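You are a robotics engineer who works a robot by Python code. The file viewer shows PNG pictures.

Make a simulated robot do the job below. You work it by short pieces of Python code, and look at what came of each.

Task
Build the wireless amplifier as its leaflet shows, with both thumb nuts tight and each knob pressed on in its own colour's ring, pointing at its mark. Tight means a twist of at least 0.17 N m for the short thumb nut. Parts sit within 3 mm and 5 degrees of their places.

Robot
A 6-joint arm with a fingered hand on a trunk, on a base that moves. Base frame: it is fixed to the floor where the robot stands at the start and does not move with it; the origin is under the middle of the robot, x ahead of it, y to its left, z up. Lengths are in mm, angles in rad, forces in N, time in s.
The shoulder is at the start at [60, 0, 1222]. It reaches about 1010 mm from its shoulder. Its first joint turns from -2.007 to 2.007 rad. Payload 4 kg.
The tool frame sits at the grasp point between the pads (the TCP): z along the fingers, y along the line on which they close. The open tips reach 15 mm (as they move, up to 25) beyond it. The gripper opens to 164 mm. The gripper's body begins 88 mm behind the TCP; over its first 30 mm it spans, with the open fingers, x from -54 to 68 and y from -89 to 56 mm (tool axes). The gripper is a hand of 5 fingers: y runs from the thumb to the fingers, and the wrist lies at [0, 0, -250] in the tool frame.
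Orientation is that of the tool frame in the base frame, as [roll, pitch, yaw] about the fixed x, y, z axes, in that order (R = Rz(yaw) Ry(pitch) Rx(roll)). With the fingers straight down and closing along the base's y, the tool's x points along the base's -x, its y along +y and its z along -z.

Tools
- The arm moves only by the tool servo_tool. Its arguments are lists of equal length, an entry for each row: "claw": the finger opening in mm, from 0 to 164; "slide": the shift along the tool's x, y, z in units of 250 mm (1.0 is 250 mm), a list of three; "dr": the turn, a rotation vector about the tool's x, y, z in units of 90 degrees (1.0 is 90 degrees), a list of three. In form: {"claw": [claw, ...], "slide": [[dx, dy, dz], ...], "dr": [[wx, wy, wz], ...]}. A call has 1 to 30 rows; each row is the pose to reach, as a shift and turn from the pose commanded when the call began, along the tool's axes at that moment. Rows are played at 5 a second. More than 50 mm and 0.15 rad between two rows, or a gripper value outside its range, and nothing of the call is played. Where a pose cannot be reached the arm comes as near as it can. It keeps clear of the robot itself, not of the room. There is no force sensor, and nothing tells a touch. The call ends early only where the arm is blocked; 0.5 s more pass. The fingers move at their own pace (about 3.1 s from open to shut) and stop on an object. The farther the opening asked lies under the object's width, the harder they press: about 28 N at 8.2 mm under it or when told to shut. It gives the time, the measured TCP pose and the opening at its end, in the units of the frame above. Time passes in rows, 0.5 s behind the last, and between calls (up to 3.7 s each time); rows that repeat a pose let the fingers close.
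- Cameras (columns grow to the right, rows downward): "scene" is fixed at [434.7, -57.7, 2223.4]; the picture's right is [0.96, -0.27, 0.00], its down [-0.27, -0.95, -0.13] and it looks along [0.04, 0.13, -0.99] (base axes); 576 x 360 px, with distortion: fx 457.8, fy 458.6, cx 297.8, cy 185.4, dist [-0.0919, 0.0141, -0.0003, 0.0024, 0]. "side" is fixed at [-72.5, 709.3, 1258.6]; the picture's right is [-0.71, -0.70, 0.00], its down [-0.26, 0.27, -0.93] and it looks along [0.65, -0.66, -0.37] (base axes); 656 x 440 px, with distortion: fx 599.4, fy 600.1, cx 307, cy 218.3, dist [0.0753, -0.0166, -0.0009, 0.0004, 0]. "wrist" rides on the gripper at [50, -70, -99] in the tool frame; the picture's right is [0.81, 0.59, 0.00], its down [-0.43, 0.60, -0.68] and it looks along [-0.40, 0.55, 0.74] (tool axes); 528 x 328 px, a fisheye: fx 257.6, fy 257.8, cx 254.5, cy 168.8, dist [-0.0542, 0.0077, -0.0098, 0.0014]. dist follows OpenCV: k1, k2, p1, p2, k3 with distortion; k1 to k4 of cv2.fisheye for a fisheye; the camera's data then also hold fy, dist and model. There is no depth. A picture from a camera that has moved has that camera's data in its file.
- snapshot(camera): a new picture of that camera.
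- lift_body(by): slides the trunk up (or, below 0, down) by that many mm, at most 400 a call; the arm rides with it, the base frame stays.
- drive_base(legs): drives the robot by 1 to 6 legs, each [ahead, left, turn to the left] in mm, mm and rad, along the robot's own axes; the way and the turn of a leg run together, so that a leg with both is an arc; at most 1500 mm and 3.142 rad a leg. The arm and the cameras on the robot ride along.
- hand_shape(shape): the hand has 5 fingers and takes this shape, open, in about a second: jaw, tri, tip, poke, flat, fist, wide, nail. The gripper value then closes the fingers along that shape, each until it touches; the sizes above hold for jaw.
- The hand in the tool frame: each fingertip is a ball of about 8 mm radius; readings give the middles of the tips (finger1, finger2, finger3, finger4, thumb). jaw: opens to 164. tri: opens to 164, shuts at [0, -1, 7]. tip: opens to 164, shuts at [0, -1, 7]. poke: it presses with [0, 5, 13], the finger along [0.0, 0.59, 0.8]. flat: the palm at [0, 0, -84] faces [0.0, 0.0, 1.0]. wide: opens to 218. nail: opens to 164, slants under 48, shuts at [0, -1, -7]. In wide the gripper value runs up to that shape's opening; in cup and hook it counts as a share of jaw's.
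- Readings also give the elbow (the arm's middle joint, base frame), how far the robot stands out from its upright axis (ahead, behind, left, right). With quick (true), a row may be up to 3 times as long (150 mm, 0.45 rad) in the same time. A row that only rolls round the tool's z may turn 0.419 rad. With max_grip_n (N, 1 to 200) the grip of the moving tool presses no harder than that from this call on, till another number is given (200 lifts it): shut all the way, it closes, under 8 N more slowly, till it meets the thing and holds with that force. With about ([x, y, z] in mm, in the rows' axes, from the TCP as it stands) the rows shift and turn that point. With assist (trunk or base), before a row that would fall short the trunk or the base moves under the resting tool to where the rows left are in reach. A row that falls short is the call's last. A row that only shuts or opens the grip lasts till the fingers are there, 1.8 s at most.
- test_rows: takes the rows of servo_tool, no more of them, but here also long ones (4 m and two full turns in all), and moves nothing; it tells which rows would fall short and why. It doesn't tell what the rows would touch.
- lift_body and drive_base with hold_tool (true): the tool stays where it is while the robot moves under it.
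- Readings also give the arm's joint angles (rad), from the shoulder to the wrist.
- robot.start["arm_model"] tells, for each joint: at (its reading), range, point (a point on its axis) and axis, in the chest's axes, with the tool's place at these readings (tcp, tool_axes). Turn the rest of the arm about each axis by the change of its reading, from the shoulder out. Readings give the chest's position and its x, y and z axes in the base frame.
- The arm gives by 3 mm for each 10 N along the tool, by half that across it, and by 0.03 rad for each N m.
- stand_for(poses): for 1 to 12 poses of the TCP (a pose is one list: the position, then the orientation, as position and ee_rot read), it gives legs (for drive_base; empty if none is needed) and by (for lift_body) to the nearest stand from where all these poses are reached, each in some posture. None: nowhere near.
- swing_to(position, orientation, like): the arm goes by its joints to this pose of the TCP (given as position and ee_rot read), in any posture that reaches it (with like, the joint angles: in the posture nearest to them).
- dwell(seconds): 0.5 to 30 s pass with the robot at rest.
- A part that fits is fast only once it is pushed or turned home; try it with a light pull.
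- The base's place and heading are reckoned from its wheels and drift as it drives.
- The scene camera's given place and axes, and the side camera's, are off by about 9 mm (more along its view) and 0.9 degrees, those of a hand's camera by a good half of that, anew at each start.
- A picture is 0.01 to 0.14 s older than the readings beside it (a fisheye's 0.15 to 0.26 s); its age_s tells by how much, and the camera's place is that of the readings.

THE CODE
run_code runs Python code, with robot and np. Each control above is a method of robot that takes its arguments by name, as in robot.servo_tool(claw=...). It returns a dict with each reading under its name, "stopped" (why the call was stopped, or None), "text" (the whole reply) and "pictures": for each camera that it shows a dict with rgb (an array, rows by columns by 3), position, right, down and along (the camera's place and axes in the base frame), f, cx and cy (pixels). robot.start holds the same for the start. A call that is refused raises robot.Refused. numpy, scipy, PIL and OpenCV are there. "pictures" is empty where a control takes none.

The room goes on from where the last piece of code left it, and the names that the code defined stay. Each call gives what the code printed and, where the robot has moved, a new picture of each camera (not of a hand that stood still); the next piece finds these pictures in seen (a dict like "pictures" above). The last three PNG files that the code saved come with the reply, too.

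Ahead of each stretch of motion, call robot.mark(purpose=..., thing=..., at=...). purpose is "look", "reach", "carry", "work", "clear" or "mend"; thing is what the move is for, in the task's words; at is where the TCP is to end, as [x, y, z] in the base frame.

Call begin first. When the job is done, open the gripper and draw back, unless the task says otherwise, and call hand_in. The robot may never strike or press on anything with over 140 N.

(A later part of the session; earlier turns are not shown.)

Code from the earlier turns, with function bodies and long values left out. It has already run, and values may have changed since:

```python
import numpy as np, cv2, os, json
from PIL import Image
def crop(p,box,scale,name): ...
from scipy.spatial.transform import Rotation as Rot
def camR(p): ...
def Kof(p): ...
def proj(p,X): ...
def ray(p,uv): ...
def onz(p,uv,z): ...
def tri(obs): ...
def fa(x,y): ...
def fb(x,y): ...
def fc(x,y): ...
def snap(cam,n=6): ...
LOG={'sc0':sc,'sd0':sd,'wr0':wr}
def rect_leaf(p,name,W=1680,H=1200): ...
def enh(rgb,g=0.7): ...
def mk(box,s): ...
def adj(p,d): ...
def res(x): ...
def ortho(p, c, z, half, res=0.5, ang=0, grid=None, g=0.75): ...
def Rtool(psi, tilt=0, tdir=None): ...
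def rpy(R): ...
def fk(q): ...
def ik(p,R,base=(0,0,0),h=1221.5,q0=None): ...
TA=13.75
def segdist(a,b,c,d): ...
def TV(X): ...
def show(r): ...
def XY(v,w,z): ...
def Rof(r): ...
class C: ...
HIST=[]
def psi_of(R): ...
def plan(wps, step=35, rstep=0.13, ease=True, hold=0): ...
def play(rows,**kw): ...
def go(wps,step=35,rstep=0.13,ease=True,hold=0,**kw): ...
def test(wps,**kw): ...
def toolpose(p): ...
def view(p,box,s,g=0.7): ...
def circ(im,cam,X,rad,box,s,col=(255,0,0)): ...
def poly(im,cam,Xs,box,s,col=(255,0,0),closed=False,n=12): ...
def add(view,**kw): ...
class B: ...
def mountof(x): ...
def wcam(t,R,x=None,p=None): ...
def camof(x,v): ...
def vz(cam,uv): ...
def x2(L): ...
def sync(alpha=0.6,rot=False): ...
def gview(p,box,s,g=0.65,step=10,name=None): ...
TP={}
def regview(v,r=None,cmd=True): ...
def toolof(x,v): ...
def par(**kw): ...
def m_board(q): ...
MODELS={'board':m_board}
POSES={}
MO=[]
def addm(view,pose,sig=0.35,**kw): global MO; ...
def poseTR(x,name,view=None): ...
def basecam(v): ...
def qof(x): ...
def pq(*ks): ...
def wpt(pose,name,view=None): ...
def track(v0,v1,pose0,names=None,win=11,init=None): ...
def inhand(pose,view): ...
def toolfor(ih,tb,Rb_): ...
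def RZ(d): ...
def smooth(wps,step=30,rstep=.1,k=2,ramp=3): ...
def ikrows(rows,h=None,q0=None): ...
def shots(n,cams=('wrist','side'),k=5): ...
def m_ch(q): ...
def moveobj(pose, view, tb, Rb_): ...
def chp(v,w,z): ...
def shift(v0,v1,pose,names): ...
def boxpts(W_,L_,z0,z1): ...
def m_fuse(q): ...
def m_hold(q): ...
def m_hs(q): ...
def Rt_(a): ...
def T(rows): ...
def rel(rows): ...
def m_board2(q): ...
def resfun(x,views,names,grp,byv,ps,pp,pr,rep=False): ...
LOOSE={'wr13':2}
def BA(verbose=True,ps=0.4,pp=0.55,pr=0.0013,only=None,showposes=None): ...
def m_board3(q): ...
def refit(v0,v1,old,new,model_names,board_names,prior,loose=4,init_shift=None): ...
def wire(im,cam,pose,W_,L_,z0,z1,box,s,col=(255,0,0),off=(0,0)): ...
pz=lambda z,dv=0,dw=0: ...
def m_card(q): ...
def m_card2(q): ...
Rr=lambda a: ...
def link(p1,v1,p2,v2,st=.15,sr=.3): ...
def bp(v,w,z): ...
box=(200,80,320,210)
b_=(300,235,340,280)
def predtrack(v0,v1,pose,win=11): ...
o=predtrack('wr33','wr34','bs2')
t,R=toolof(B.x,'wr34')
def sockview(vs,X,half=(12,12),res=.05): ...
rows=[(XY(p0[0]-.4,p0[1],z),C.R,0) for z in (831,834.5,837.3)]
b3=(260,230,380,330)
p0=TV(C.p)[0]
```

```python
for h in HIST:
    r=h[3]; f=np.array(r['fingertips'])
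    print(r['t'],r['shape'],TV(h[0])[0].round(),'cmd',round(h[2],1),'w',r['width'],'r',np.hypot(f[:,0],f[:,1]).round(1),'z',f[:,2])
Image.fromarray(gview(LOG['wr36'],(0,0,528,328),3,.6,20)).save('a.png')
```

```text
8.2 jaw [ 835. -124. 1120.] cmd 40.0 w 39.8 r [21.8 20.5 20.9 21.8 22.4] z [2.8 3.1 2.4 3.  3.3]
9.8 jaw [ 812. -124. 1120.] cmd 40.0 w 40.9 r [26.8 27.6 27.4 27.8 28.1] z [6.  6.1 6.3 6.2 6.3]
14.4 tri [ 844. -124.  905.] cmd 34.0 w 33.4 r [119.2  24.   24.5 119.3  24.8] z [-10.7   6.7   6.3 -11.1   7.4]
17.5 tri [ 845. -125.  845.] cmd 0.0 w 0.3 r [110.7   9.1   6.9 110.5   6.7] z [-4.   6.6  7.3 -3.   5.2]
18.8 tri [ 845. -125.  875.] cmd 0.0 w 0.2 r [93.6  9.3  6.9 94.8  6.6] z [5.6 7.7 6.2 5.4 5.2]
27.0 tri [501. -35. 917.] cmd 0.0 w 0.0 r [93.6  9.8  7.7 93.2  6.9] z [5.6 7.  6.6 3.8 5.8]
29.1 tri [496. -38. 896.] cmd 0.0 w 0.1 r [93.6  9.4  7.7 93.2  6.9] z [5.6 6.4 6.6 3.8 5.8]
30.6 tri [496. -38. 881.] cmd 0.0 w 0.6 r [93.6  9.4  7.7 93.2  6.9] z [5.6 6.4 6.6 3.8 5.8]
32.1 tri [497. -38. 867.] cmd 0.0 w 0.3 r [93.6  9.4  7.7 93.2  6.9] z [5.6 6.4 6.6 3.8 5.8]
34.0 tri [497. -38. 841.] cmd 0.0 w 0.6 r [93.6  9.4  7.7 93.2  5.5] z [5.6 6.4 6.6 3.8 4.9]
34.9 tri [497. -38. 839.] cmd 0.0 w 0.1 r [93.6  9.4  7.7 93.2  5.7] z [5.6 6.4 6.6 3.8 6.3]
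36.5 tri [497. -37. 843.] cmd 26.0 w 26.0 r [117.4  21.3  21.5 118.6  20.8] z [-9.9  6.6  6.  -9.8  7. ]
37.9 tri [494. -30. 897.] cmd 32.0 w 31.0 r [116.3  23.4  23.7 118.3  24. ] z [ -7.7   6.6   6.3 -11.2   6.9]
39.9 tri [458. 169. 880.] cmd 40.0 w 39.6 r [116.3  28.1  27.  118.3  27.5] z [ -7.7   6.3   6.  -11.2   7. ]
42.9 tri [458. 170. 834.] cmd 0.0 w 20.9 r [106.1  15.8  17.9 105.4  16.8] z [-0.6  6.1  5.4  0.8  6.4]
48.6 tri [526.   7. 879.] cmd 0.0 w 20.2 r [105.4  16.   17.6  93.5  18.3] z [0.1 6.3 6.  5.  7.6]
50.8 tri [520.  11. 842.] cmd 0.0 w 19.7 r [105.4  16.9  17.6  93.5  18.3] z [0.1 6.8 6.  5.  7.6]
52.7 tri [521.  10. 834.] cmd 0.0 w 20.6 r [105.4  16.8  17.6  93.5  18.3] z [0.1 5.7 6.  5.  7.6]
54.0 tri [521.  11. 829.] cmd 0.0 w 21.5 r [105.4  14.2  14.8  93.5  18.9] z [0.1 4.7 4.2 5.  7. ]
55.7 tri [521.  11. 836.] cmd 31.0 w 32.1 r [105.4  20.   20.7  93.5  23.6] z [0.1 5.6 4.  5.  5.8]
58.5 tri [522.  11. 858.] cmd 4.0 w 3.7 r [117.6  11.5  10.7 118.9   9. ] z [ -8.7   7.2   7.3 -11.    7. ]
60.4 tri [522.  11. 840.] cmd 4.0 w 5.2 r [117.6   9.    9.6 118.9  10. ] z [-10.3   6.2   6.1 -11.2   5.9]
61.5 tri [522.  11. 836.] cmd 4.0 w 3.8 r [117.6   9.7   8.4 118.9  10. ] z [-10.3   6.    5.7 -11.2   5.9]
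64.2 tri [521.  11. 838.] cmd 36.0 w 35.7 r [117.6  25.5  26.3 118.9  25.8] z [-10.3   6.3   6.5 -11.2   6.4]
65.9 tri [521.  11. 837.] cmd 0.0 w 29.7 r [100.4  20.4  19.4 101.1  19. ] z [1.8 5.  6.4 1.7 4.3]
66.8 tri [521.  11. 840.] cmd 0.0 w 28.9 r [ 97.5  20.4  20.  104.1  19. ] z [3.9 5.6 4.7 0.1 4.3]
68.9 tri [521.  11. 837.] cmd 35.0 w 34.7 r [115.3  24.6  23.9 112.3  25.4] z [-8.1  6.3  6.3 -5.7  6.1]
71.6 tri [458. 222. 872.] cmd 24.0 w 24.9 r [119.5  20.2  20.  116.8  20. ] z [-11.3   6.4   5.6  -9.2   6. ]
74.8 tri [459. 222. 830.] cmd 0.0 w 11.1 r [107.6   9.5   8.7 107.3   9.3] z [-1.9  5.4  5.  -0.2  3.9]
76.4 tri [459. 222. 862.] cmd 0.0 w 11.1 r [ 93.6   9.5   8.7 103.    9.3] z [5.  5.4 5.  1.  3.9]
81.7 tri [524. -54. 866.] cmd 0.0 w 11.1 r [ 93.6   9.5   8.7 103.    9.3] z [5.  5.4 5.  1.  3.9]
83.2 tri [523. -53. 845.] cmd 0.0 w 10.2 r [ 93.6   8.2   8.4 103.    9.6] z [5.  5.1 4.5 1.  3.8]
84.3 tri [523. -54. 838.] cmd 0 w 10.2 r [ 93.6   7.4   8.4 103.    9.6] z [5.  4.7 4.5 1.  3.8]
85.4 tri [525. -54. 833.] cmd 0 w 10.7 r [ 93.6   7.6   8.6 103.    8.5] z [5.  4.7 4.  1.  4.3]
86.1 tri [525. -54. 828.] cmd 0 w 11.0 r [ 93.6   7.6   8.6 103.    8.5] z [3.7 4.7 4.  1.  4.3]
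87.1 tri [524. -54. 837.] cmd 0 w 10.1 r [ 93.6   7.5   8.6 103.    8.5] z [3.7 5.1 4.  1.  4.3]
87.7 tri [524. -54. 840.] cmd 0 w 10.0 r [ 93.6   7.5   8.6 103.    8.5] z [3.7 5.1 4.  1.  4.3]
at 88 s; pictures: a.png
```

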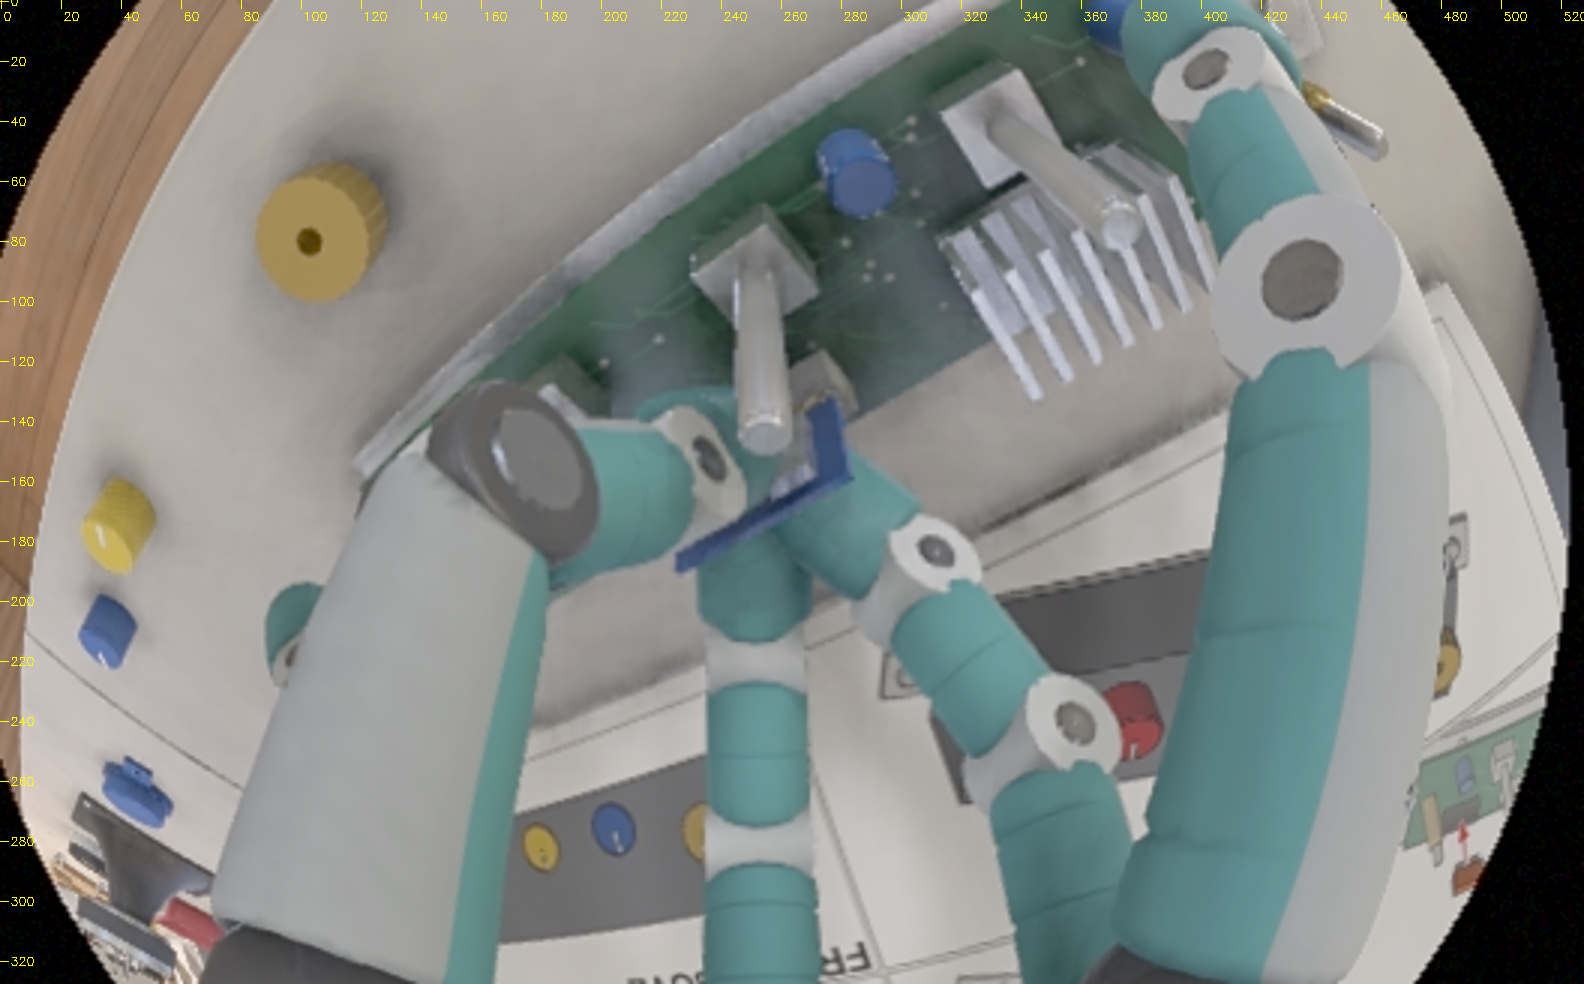

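```python
tc=wcam(np.zeros(3),np.eye(3),p=LOG['wr36'])
def fj(uv,ang,off):
    a=np.radians(ang); er=np.array([np.cos(a),np.sin(a),0]); n=np.array([-np.sin(a),np.cos(a),0]); o=tc['position']
    n=n*np.sign(n@o); d=ray(tc,uv)[0]; t=(off-n@o)/(n@d); X=o+t*d; return round(X@er,1),round(X[2],1),round(t)
for off in (8,10):
    print('f1',fj((401.5,22.5),-18,off),fj((433.5,93),-18,off))
    print('f2',fj((311.5,183.5),54,off),fj((358,240.5),54,off))
    print('th',fj((235,153),270,off+1),fj((177,154),270,off+1))
# f3 width
for uv in [(234.5,217),(268,217),(234.5,280),(269,280)]:
    print(ray(tc,uv))
print(tc['position'])
print('fuse',{k:v for k,v in B.q.items() if k.startswith('f')})
print([(m[0],m[2]) for m in MO if m[2][0]=='f' and m[1].startswith('b')])
print([(m[0],m[1],m[2]) for m in MO if m[1] in('fu0','ho0')])
```

```text
f1 (np.float64(90.7), np.float64(-14.3), 88) (np.float64(77.5), np.float64(-46.3), 60)
f2 (np.float64(25.8), np.float64(-6.7), 121) (np.float64(44.3), np.float64(-36.0), 114)
th (np.float64(23.8), np.float64(-14.8), 95) (np.float64(46.5), np.float64(-37.6), 69)
f1 (np.float64(89.7), np.float64(-17.8), 84) (np.float64(77.0), np.float64(-48.4), 57)
f2 (np.float64(24.4), np.float64(-9.0), 117) (np.float64(42.4), np.float64(-37.4), 110)
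th (np.float64(26.0), np.float64(-18.5), 90) (np.float64(47.6), np.float64(-40.1), 65)
[[-0.53  0.6   0.6 ]]
[[-0.43  0.68  0.6 ]]
[[-0.6   0.7   0.38]]
[[-0.5   0.78  0.38]]
[ 49.49 -68.09 -88.51]
fuse {'fv': np.float64(14.1480772905622), 'fw': np.float64(-66.44454862651078), 'fL': np.float64(10.919064130485186), 'fW': np.float64(4.076707260679698), 'fh': np.float64(7.517438937901327), 'fuL': np.float64(9.308241781629219), 'fuT': np.float64(2.373286837587315), 'fuH': np.float64(12.57083950052871)}
[('wr5', 'fBL'), ('wr5', 'fBR'), ('wr5', 'fFL'), ('wr5', 'fFR'), ('wr17', 'fBL'), ('wr17', 'fFL'), ('wr17', 'f0BL')]
[('sd', 'fu0', 'tBL'), ('sd', 'fu0', 'tFL'), ('sd', 'fu0', 'tFR'), ('sd', 'fu0', 'tBR'), ('sd', 'fu0', 'bFL'), ('sd', 'fu0', 'bFR'), ('sd', 'ho0', 'tBL'), ('sd', 'ho0', 'tFL'), ('sd', 'ho0', 'tFR'), ('sc', 'fu0', 'tFL'), ('sc', 'fu0', 'tBL'), ('sc', 'fu0', 'tFR'), ('sc', 'ho0', 'tFL'), ('sc', 'ho0', 'tBL'), ('sc', 'ho0', 'tBR'), ('sc', 'ho0', 'tFR'), ('wr0', 'ho0', 'tFR'), ('wr0', 'ho0', 'tBR'), ('wr15', 'fu0', 'tFR'), ('wr15', 'fu0', 'tBR'), ('wr15', 'fu0', 'tFL'), ('wr15', 'fu0', 'bFR'), ('wr15', 'fu0', 'bFL'), ('wr15', 'ho0', 'tFR'), ('wr27', 'ho0', 'tBR'), ('wr27', 'ho0', 'tFR'), ('sd27', 'ho0', 'tBR')]
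at 88 s; pictures: none, as the robot has not moved
```

```python
X=wpt('fu0',(0,0,-6)); ims=[]
for v in sorted([k for k in LOG if k.startswith('wr') and k in TP],key=lambda k:int(k[2:])):
    cam=B.cam.get(v) or wcam(*TP[v]); d=np.linalg.norm(X-cam['position']); u=proj(cam,X)[0]
    if d<330 and 25<u[0]<503 and 25<u[1]<303:
        print(v,round(d),u.round()); u=u.round().astype(int)
        im=view(LOG[v],(u[0]-25,u[1]-25,u[0]+25,u[1]+25),7,.6); cv2.putText(im,v,(5,15),0,.6,(255,255,0),1); ims.append(im)
u=proj(B.cam['sd'],X)[0].round().astype(int); ims.append(view(LOG['sd36'],(u[0]-25,u[1]-25,u[0]+25,u[1]+25),7,.6))
while len(ims)%4: ims.append(np.zeros_like(ims[0]))
Image.fromarray(np.vstack([np.hstack(ims[i:i+4]) for i in range(0,len(ims),4)])).save('a.png')
Image.fromarray(np.hstack([view(snap('side',16),(160,165,240,245),9,.8),view(LOG['wr36'],(450,235,530,315),9,.8)])).save('b.png')
print(list(LOG.keys()))
```

```text
wr15 174 [384.  27.]
wr16 135 [421.  48.]
wr27 191 [198. 153.]
wr28 162 [187. 195.]
wr29 185 [197. 162.]
['sc0', 'sd0', 'wr0', 'wr1', 'wr2', 'sd2', 'sc2', 'wr3', 'sd3', 'sc3', 'sc', 'sd', 'wr4', 'sd4', 'wr5', 'wr6', 'wr7', 'wr8', 'wr9', 'sd9', 'wr10', 'sd10', 'wr11', 'sd11', 'wr12', 'sd12', 'wr13', 'sd13', 'wr14', 'sd14', 'wr15', 'sd15', 'wr16', 'sd16', 'wr17', 'sd17', 'wr18', 'sd18', 'wr19', 'sd19', 'wr20', 'sd20', 'wr21', 'sd21', 'wr22', 'sd22', 'wr23', 'sd23', 'wr24', 'sd24', 'wr25', 'sd25', 'wr26', 'sd26', 'wr27', 'sd27', 'wr28', 'sd28', 'wr29', 'sd29', 'wr30', 'sd30', 'wr31', 'sd31', 'wr32', 'sd32', 'wr33', 'sd33', 'wr34', 'sd34', 'wr35', 'sd35', 'wr36', 'sd36']
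at 88 s; pictures: a.png, b.png
```

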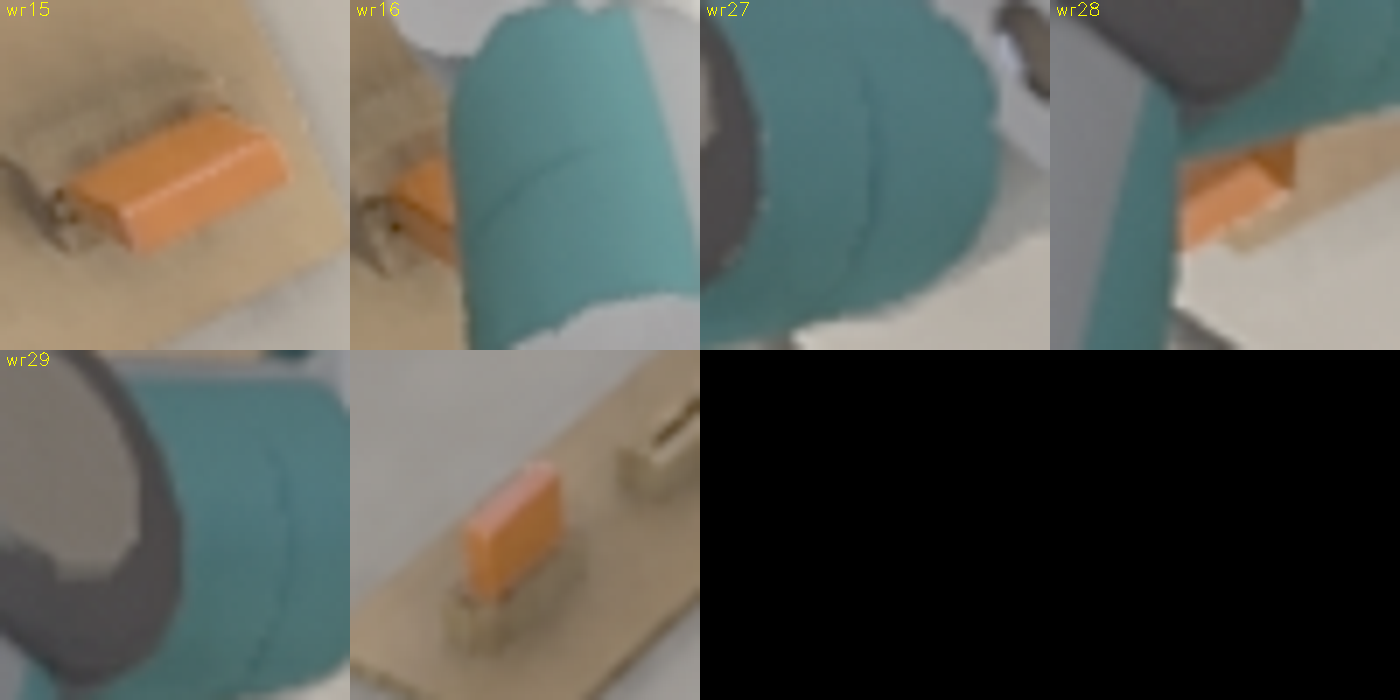

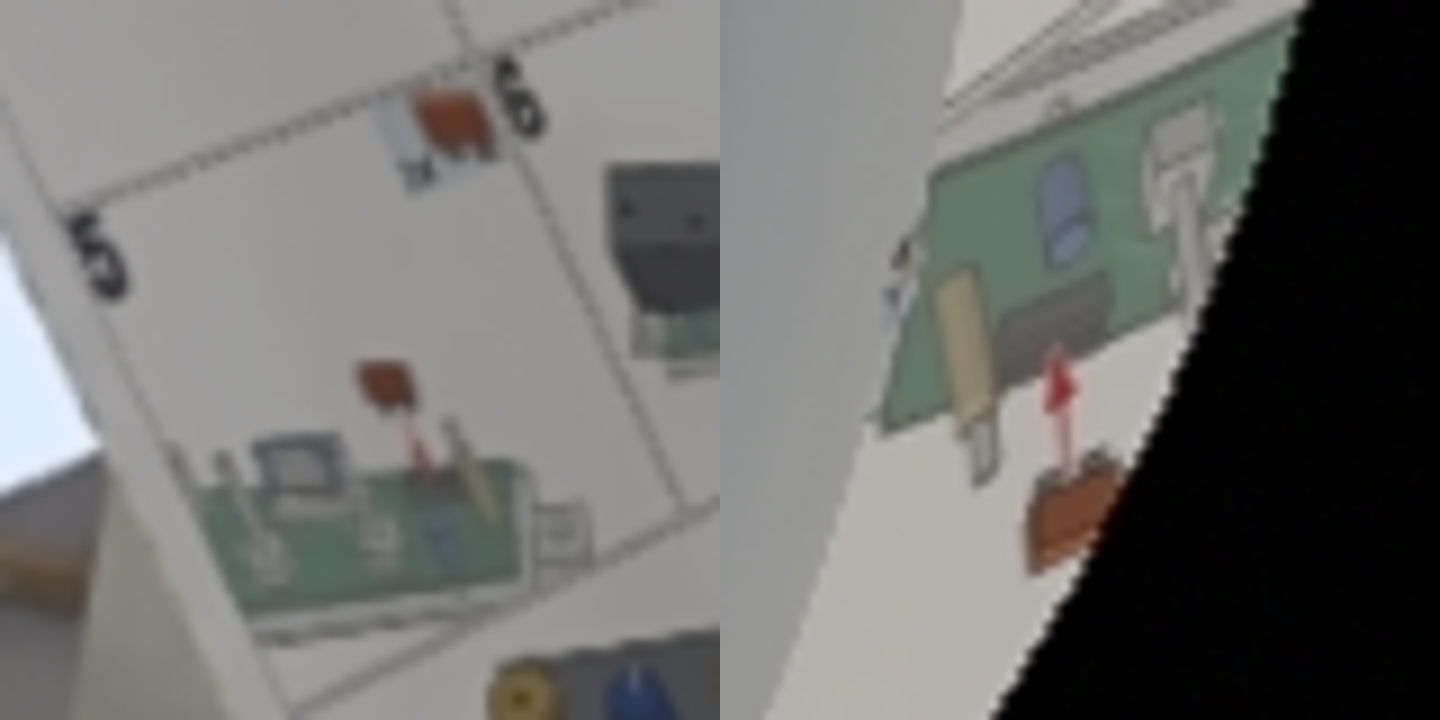

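```python
print(B.x['@fu0'])
# fuse shift seen by side camera
u=proj(B.cam['sd'],wpt('fu0',(0,0,-6)))[0].round().astype(int); bx=(u[0]-20,u[1]-20,u[0]+20,u[1]+20)
sdn=snap('side',16); scn=snap('scene',16)
a=gview(LOG['sd'],bx,14,.7,5); b=gview(sdn,bx,14,.7,5)
for im in(a,b): wire(im,B.cam['sd'],'fu0',2.37,9.31,0,-12.57,bx,14,(0,0,255))
u=proj(B.cam['sc'],wpt('fu0',(0,0,-6)))[0].round().astype(int); bx2=(u[0]-10,u[1]-10,u[0]+10,u[1]+10)
c=gview(LOG['sc'],bx2,28,.7,5); d=gview(scn,bx2,28,.7,5)
for im in(c,d): wire(im,B.cam['sc'],'fu0',2.37,9.31,0,-12.57,bx2,28,(0,0,255))
Image.fromarray(np.vstack([np.hstack([a,b]),np.hstack([c,d])])).save('a.png')
def Rroll(psi,roll=0,pitch=0):
    return Rtool(psi)@Rot.from_euler('yx',[roll,pitch],degrees=True).as_matrix()
print(TV(Rroll(TA,5)@np.array([89,-29,5.])))
for rl in (0,5.5):
  for z in (826,870,900):
    ikrows([(XY(459,276,z),Rroll(TA+179,rl),20)],q0=[0.9,1.0,0,2.2,0,-0.1,-2.0])
print(TV(onz(B.cam['sd'],(78,422),805)))
```

```text
[457.28 274.43 821.96   0.05  -0.11  -1.01]
[[-29.    89.1    2.78]]
[459. 276. 826.] [ 1.93  3.03  0.    1.93  0.   -1.82 -5.29] 0.0
[459. 276. 870.] [ 1.93  3.06 -0.    2.01  0.   -1.93 -5.29] 0.0
[459. 276. 900.] [ 1.93  3.09 -0.    2.06  0.   -2.   -5.29] 0.0
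[459. 276. 826.] [-1.24  1.17 -0.    1.86 -0.26  0.2  -1.87] 0.0
[459. 276. 870.] [-1.24  1.05  0.    1.95 -0.22  0.23 -1.91] 0.0
[459. 276. 900.] [-1.24  0.96 -0.    2.   -0.19  0.27 -1.94] 0.0
[[565.66 378.46 805.  ]]
at 88 s; pictures: a.png
```

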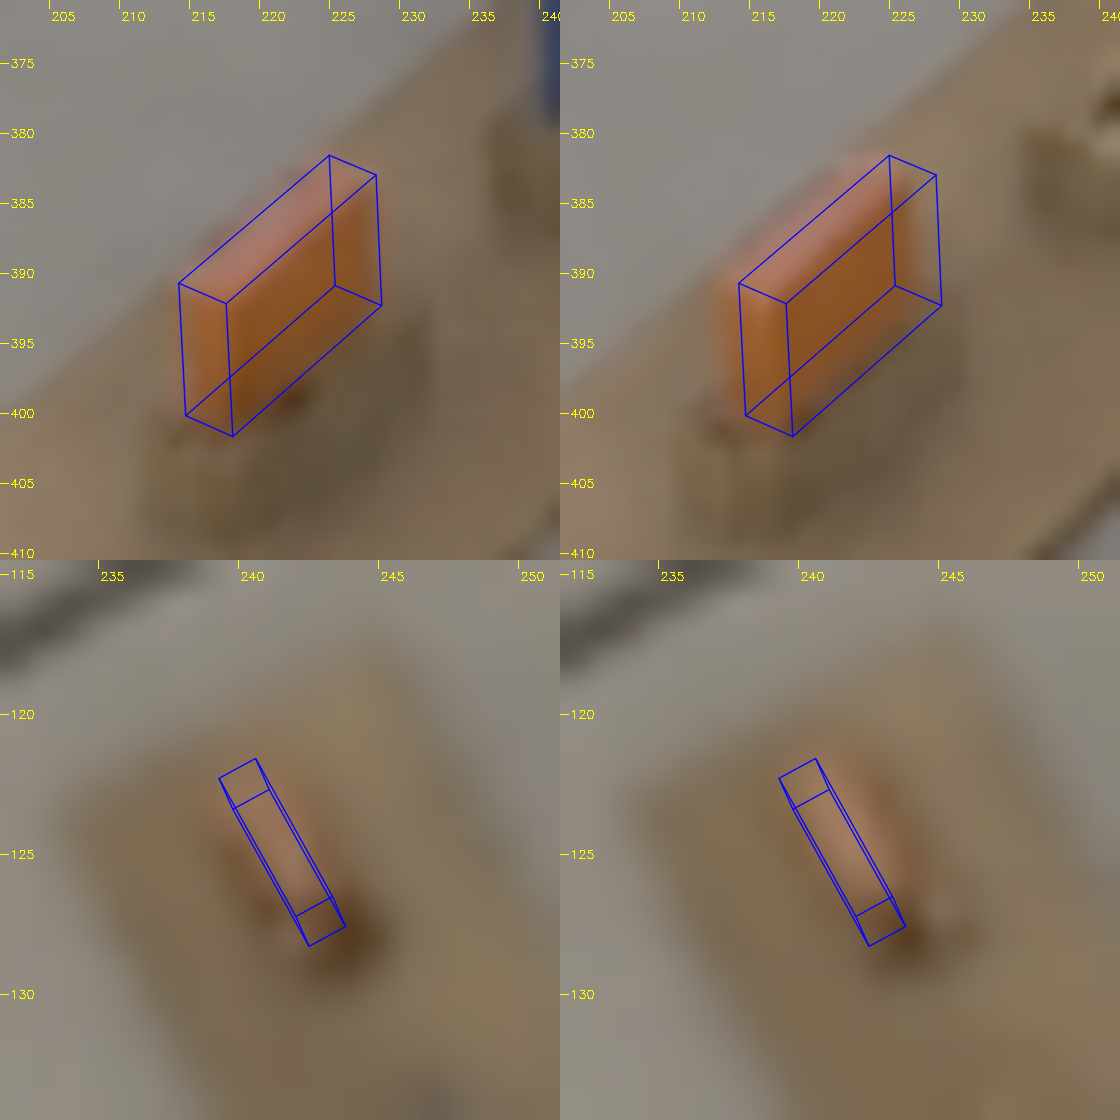

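```python
for h in HIST[-12:-6]: print(TV(h[0])[0].round(),round(psi_of(h[1])),h[3]['joint angles'])
for rl in (0,5.5):
  for z in (826,870,900):
    ikrows([(XY(459,276,z),Rroll(TA+179,rl),20)],q0=[-1.2,1.1,0,1.9,0,0.1,-2])
print(robot.start['arm_model'])
```

```text
[521.  11. 840.] -168 [-0.469, 1.1, 0.0, 2.243, -0.007, -0.227, -2.871]
[521.  11. 837.] -168 [-0.468, 1.107, 0.0, 2.236, -0.007, -0.227, -2.871]
[458. 222. 872.] -167 [-1.127, 0.998, 0.0, 2.14, 0.045, 0.0, -2.278]
[459. 222. 830.] -167 [-1.127, 1.119, 0.0, 2.063, 0.003, -0.042, -2.236]
[459. 222. 862.] -167 [-1.124, 1.025, 0.0, 2.124, -0.005, -0.009, -2.229]
[524. -54. 866.] 13 [-0.246, 1.018, 0.0, 2.29, -0.014, -0.166, 0.028]
[459. 276. 826.] [-1.21  1.15  0.    1.92  0.01  0.06 -2.16] 0.0
[459. 276. 870.] [-1.21  1.03 -0.    2.01  0.    0.1  -2.16] 0.0
[459. 276. 900.] [-1.21  0.94  0.    2.06  0.    0.14 -2.16] 0.0
[459. 276. 826.] [-1.24  1.17  0.    1.86 -0.26  0.2  -1.87] 0.0
[459. 276. 870.] [-1.24  1.05  0.    1.95 -0.22  0.23 -1.91] 0.0
[459. 276. 900.] [-1.24  0.96  0.    2.   -0.19  0.27 -1.94] 0.0
{'at': [0.63408, 0.02897, 0.0, 2.06699, -0.00017, 1.04563, -2.2047], 'range': [[-1.95477, 1.95477], [-0.31416, 2.70526], [0.0, 0.0], [0.03491, 2.56563], [-2.86234, 2.86234], [-1.41372, 1.41372], [-3.00197, 3.00197]], 'point': [[59.3, -0.2, -99.6], [59.2, -0.2, 0.4], [61.7, -2.0, 106.2], [98.7, -29.4, 351.9], [204.6, -107.2, 320.8], [396.3, -248.1, 183.0], [396.3, -248.1, 113.0]], 'axis': [[0.0006, 0.0001, -1.0], [0.5924, 0.8057, 0.0005], [0.0, 0.0, 0.0], [0.5924, 0.8057, 0.0005], [0.6974, -0.5125, -0.501], [0.5923, 0.8057, 0.0004], [0.0005, 0.0001, -1.0]], 'slides': [False, False, False, False, False, False, False], 'tcp': [396.4, -248.1, -67.0], 'tool_axes': [[-1.0, 0.0, -0.0005], [0.0, 1.0, 0.0001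], [0.0005, 0.0001, -1.0]]}
at 88 s; pictures: none, as the robot has not moved
```

```python
p0=TV(C.p)[0]; R0=C.R.copy()
robot.mark(purpose='clear',thing='radio card',at=list(XY(524,-54,880)))
rows=[(XY(p0[0],p0[1],836.5),R0,0),(XY(p0[0],p0[1],836.5),R0,20)]
play(rows+[rows[-1]]*2,max_grip_n=15)
print(C.last['fingertips'])
F=XY(458.6,275.1,0); Rp=Rroll(TA+179,5.5)
wps=[(XY(524.3,-54,850),R0,20),(XY(524.3,-54,880),Rtool(14),20),(XY(500,-10,903),Rtool(50),20),(XY(470,90,908),Rtool(115),20),(XY(460,205,900),Rtool(172),20),(XY(458,272,880),Rtool(TA+179),20),(XY(457.3,275.6,858),Rp,20)]
rows=smooth(wps,step=32,rstep=.135,k=2,ramp=2)
print(len(rows)); ikrows(rows); print(T(rows[:30]))
```

```text
t 89.8 cmd [524.38 -54.09 836.5 ] psi 13.5 | err [-0.06  0.63  1.6 ] rot [-0.17 -0.   -0.15] w 20.2 q [-0.229, 1.11, 0.0, 2.243, -0.117, -0.237, 0.108] chest z 1369.5
[[112.6, -36.0, -10.2], [9.8, 14.4, 5.3], [-9.6, 14.7, 7.3], [-109.3, -35.5, -8.0], [0.4, -17.6, 6.5]]
28
[524. -54. 847.] [-0.22  1.08 -0.    2.26 -0.13 -0.22  0.12] 0.0
[524. -54. 866.] [-0.24  1.02 -0.    2.29 -0.07 -0.18  0.06] 0.0
[521. -48. 882.] [-0.27  0.97  0.    2.33 -0.   -0.15 -0.06] 0.0
[516. -39. 888.] [-0.3   0.95  0.    2.35 -0.   -0.16 -0.15] 0.0
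[511. -30. 892.] [-0.33  0.94  0.    2.37 -0.   -0.16 -0.25] 0.0
[506. -21. 897.] [-0.37  0.92 -0.    2.38 -0.   -0.16 -0.35] 0.0
[501. -12. 902.] [-0.41  0.91  0.    2.4  -0.   -0.17 -0.44] 0.0
[497.  -1. 903.] [-0.45  0.9   0.    2.41 -0.   -0.17 -0.53] 0.0
[494.  11. 904.] [-0.49  0.9   0.    2.41 -0.   -0.17 -0.62] 0.0
[490.  22. 905.] [-0.54  0.9  -0.    2.41 -0.   -0.17 -0.7 ] 0.0
[487.  34. 905.] [-0.58  0.89  0.    2.41 -0.   -0.17 -0.79] 0.0
[483.  45. 906.] [-0.63  0.89 -0.    2.41 -0.   -0.16 -0.88] 0.0
[480.  57. 906.] [-0.67  0.89  0.    2.41 -0.   -0.16 -0.96] 0.0
[477.  68. 907.] [-0.71  0.89 -0.    2.41 -0.   -0.15 -1.05] 0.0
[473.  80. 907.] [-0.76  0.89 -0.    2.4  -0.   -0.15 -1.14] 0.0
[470.  92. 908.] [-0.8   0.88 -0.    2.39 -0.   -0.14 -1.22] 0.0
[469. 107. 907.] [-0.85  0.89  0.    2.38 -0.   -0.12 -1.31] 0.0
[467. 122. 906.] [-0.89  0.89  0.    2.36 -0.   -0.1  -1.39] 0.0
[466. 137. 905.] [-0.93  0.89 -0.    2.33 -0.   -0.08 -1.48] 0.0
[465. 152. 904.] [-0.97  0.9   0.    2.31 -0.01 -0.06 -1.57] 0.0
[463. 167. 903.] [-1.01  0.9  -0.    2.28 -0.01 -0.04 -1.66] 0.0
[462. 182. 902.] [-1.05  0.91 -0.    2.26 -0.02 -0.02 -1.75] 0.0
[461. 198. 900.] [-1.08  0.91  0.    2.23 -1.4  -0.   -0.46] 0.0
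[460. 217. 896.] [-1.12  0.93  0.    2.18 -3.12 -0.03  1.17] 0.0
[459. 241. 889.] [-1.16  0.96 -0.    2.12 -3.13 -0.06  1.09] 0.0
[458. 264. 880.] [-1.2   1.   -0.    2.06 -3.14 -0.09  1.  ] 0.0
[458. 273. 867.] [-1.23  1.04  0.    1.98 -3.31 -0.16  1.17] 0.0
[457. 276. 858.] [-1.25  1.08  0.    1.93 -3.37 -0.22  1.25] 0.0
every row is in reach
at 90 s; pictures: scene, wrist, side
```

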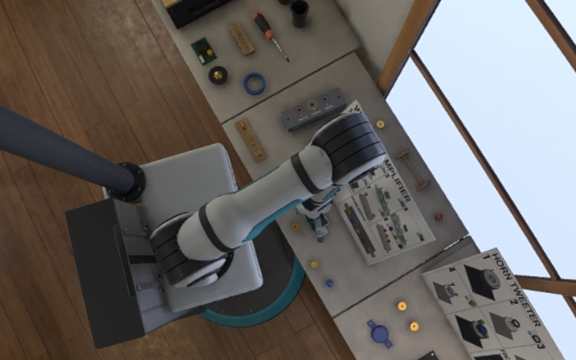

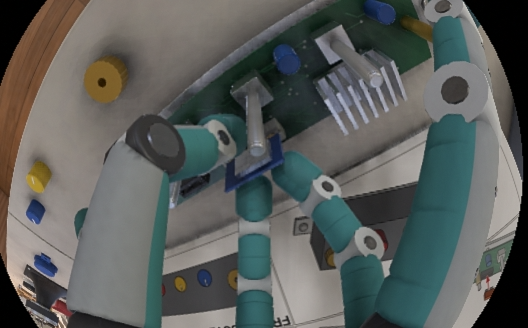

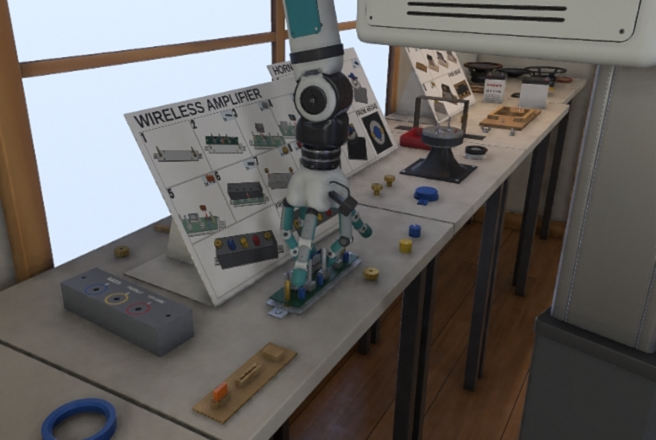

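```python
shots(37,k=6)
robot.mark(purpose='reach',thing='fuse',at=list(rows[-1][0]))
play(rows)
shots(38,k=8)
cam=wcam(*TP['wr38']); u=proj(cam,wpt('fu0',(0,0,-6)))[0].round().astype(int); bx=(u[0]-50,u[1]-50,u[0]+50,u[1]+50); print(bx)
im=gview(LOG['wr38'],bx,10,.6); Image.fromarray(im).save('a.png')
for k in MODELS['fuse'](B.q): print(k,proj(cam,wpt('fu0',k))[0].round(1))
```

```text
t 95.8 cmd [457.3 275.6 858. ] psi -167.2 | err [0.47 0.2  0.8 ] rot [ 0.29  0.14 -0.17] w 20.2 q [-1.243, 1.07, 0.0, 1.943, -0.218, 0.209, -1.906] chest z 1370.2
(np.int64(200), np.int64(77), np.int64(300), np.int64(177))
tFL [240.5 143.3]
bFL [239.8 132.5]
tFR [265.7 126.5]
bFR [263.3 116.4]
tBL [235.6 138.2]
bBL [235.2 127.6]
tBR [261.  120.9]
bBR [258.9 111.2]
at 96 s; pictures: scene, wrist, side, a.png
```

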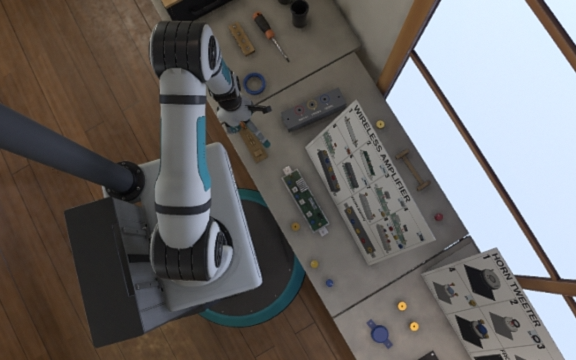

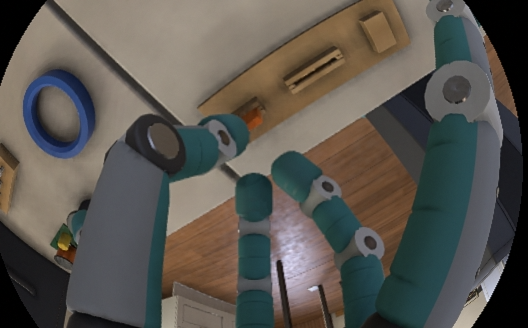

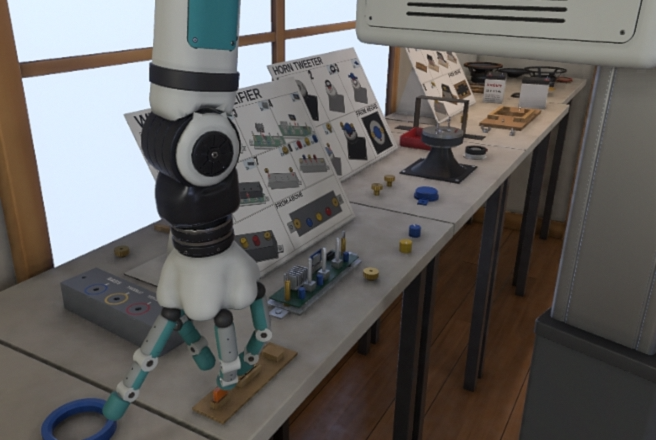

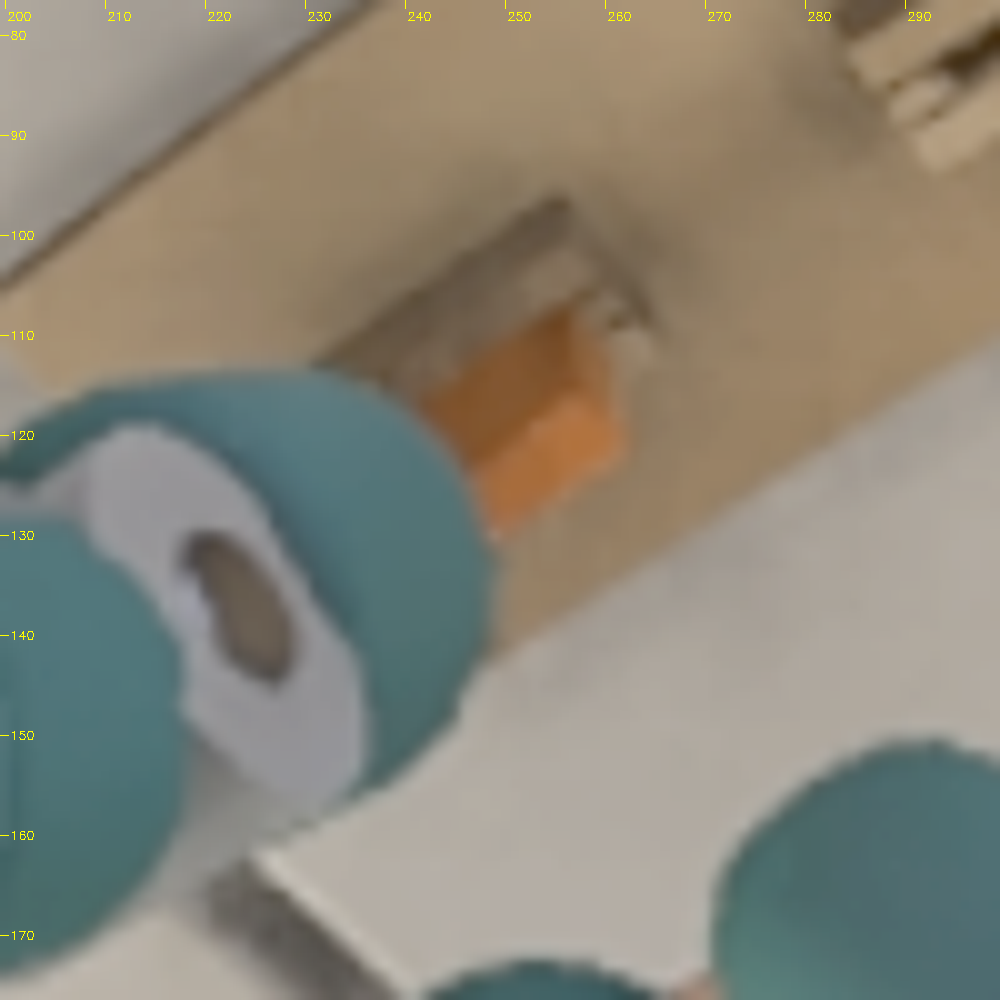

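```python
POSES['fu1']=dict(model='fuse',prior=[459,275,821.96,0,0,-1],sig=[10,10,.4,.3,.3,3])
addm('wr38','fu1',0.5,tFR=(262.4,121.4),tBR=(257.6,115.5),bBR=(255.8,106.7),bFR=(260.6,111.5))
m0={m[2]:m[3] for m in MO if m[0]=='sd' and m[1]=='fu0'}
LOG['sdn']=sdn
A=cv2.resize(LOG['sd']['rgb'],None,fx=6,fy=6,interpolation=cv2.INTER_CUBIC); Bn=cv2.resize(sdn['rgb'],None,fx=6,fy=6,interpolation=cv2.INTER_CUBIC)
Tm=A[378*6:402*6,211*6:231*6]; I=Bn[372*6:408*6,205*6:237*6]
Mm=cv2.matchTemplate(I,Tm,cv2.TM_CCOEFF_NORMED); _,mx,_,(i,j)=cv2.minMaxLoc(Mm); d=np.array([i-36,j-36])/6; print(d,mx)
addm('sd36','fu1',0.4,**{k:v+d for k,v in m0.items()})
BA(verbose=['wr38','sd36'],showposes=['fu0','fu1'])
print(inhand('fu1','wr38'))
t,R=toolof(B.x,'wr38'); print(TV(t),TV(TP['wr38'][0]))
print(C.last['fingertips']); print(TV(t+R@np.array(C.last['fingertips'][3])))
```

```text
[-1.5  -0.33] 0.9895457029342651
wr38 fu1 rms 0.22 {} d [-0.4  -0.39  0.17] [-0.  0. -0.]
sd36 fu1 rms 0.18 {} d [  2.67  -2.67 -13.25] [-0.35  0.2  -0.34]
mount [-0.46  2.    9.69] [-0.16  0.37  0.15] +- [0.25 0.27 0.59] [0.06 0.06 0.08]
fu0 [457.47 274.49 822.85   0.05  -0.12  -1.07] +- [0.4  0.38 0.59 0.28 0.3  0.62]
fu1 [460.12 273.86 821.82   0.06   0.    -1.32] +- [0.44 0.46 0.38 0.29 0.29 1.16]
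(array([-1.9 , -3.02, 36.83]), array([[ 0.  , -1.  ,  0.09],
       [-1.  , -0.  ,  0.  ],
       [-0.  , -0.09, -1.  ]]))
[[457.2  275.38 858.68]] [[457.69 275.67 858.51]]
[[112.3, -36.8, -10.2], [9.8, 14.4, 5.3], [-9.6, 14.7, 7.3], [-111.6, -36.7, -10.4], [0.4, -17.6, 6.5]]
[[496.09 386.72 858.79]]
at 96 s; pictures: none, as the robot has not moved
```

```python
POSES['fu1']['sig']=[10,10,5,1,3,3]
BA(verbose=['wr38','sd36'],showposes=['fu0','fu1','bs2'])
print(inhand('fu1','wr38')[0])
t,R=toolof(B.x,'wr38'); print(TV(t),TV(TP['wr38'][0]))
print(TV(wpt('fu1',(0,0,-4))))
print(TV(onz(B.cam['wr38'],(93,115),808)),TV(onz(B.cam['wr38'],(75,155),808)),TV(onz(B.cam['wr38'],(85,140),808)))
```

```text
wr38 fu1 rms 0.22 {} d [-0.24 -0.43  0.09] [-0.  0. -0.]
sd36 fu1 rms 0.17 {} d [  2.47  -2.46 -14.09] [-0.37  0.21 -0.33]
mount [-0.46  1.95 10.56] [-0.16  0.37  0.14] +- [0.25 0.27 0.97] [0.06 0.06 0.08]
fu0 [457.41 274.55 821.85   0.05  -0.12  -1.04] +- [0.4  0.38 1.06 0.28 0.3  0.62]
bs2 [510.04 -34.11 808.98  -0.02   0.04  -0.15] +- [0.32 0.36 0.97 0.08 0.08 0.12]
fu1 [460.2  273.74 820.64   0.3    0.07  -1.3 ] +- [0.45 0.47 1.13 0.7  1.19 1.2 ]
[-1.96 -2.95 37.94]
[[457.35 275.31 858.6 ]] [[457.69 275.67 858.51]]
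[[460.19 273.76 816.64]]
[[534.06 349.51 808.  ]] [[528.3  393.43 808.  ]] [[528.09 372.9  808.  ]]
at 96 s; pictures: none, as the robot has not moved
```

```python
Rp=Rroll(TA+178.8,5.5)
pg=XY(460.3,273.9,821.4-4)-Rp@np.array([0,-1.3,5.5])-np.array([0,0,.5]); print(TV(pg))
robot.mark(purpose='reach',thing='fuse',at=list(pg))
rows=plan([(pg+[0,0,12],Rp,20),(pg,Rp,18)],step=14)
play(rows+[(pg,Rp,0),(pg,Rp,0)],max_grip_n=15)
print(C.last['fingertips'])
shots(39,k=6)
bx=(205,110,305,210); Image.fromarray(gview(LOG['wr39'],bx,10,.6)).save('a.png')
```

```text
[[459.01 274.45 822.37]]
t 98.5 cmd [459.01 274.45 822.37] psi -167.5 | err [0.8  0.43 1.83] rot [0.4  0.08 0.09] w 3.2 q [-1.236, 1.164, 0.0, 1.876, -0.253, 0.18, -1.876] chest z 1370.2
[[97.9, -32.5, 0.9], [6.3, 8.2, 6.5], [-5.9, 9.1, 5.8], [-98.7, -32.2, 0.2], [-0.2, -8.1, 5.8]]
at 98 s; pictures: scene, wrist, side, a.png
```

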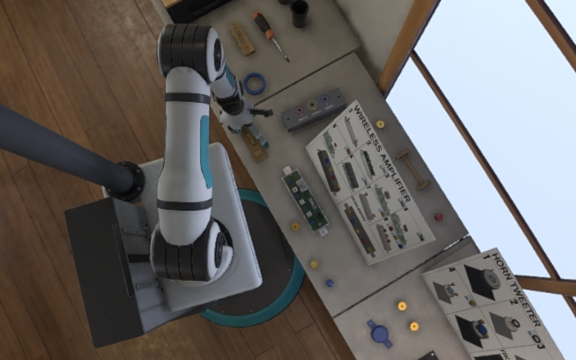

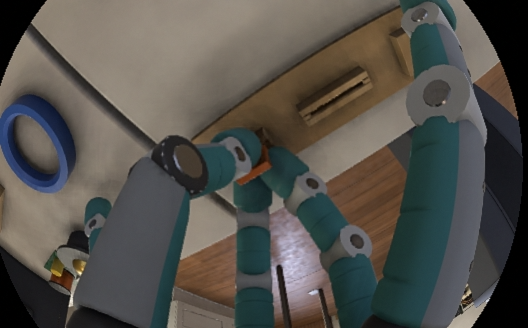

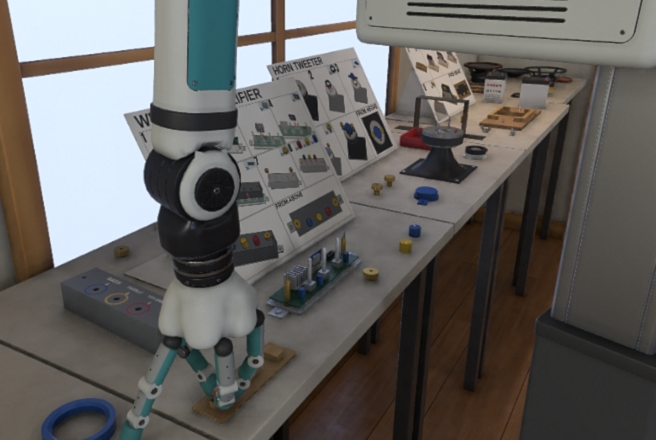

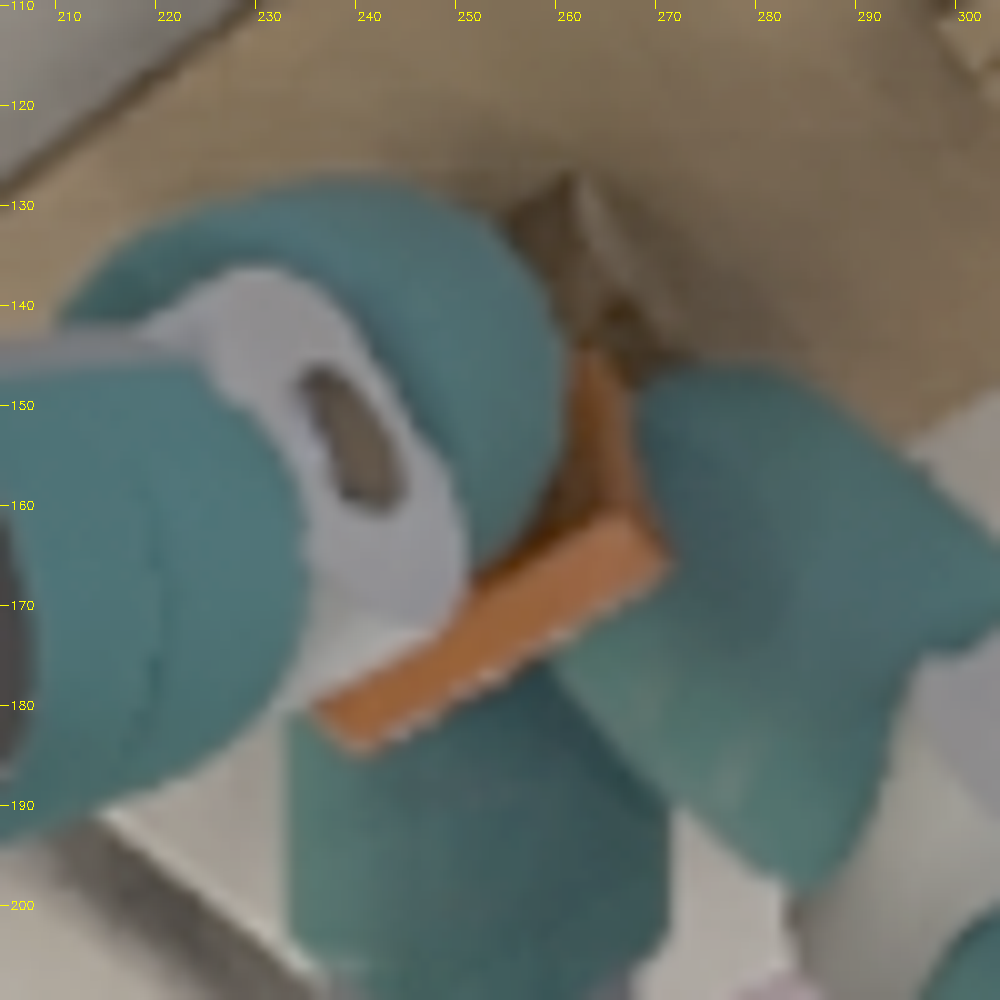

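```python
robot.mark(purpose='carry',thing='fuse',at=list(C.p+[0,0,34]))
p=C.p.copy()
play([(p+[0,0,d],Rp,0) for d in (4,11,21,34)])
print(C.last['fingertips'])
shots(40,k=8)
Image.fromarray(gview(LOG['wr40'],bx,10,.6)).save('a.png')
Image.fromarray(gview(LOG['sd40'],(185,340,265,420),11,.7)).save('b.png')
```

```text
t 99.8 cmd [459.01 274.45 856.37] psi -167.5 | err [ 1.01 -1.68  1.33] rot [0.4  0.08 0.09] w 3.4 q [-1.237, 1.072, 0.0, 1.946, -0.225, 0.202, -1.904] chest z 1370.1
[[89.0, -29.1, 4.8], [6.3, 8.2, 6.5], [-5.9, 9.1, 5.8], [-88.8, -29.2, 5.5], [-0.2, -8.1, 5.8]]
at 100 s; pictures: scene, wrist, side, a.png, b.png
```

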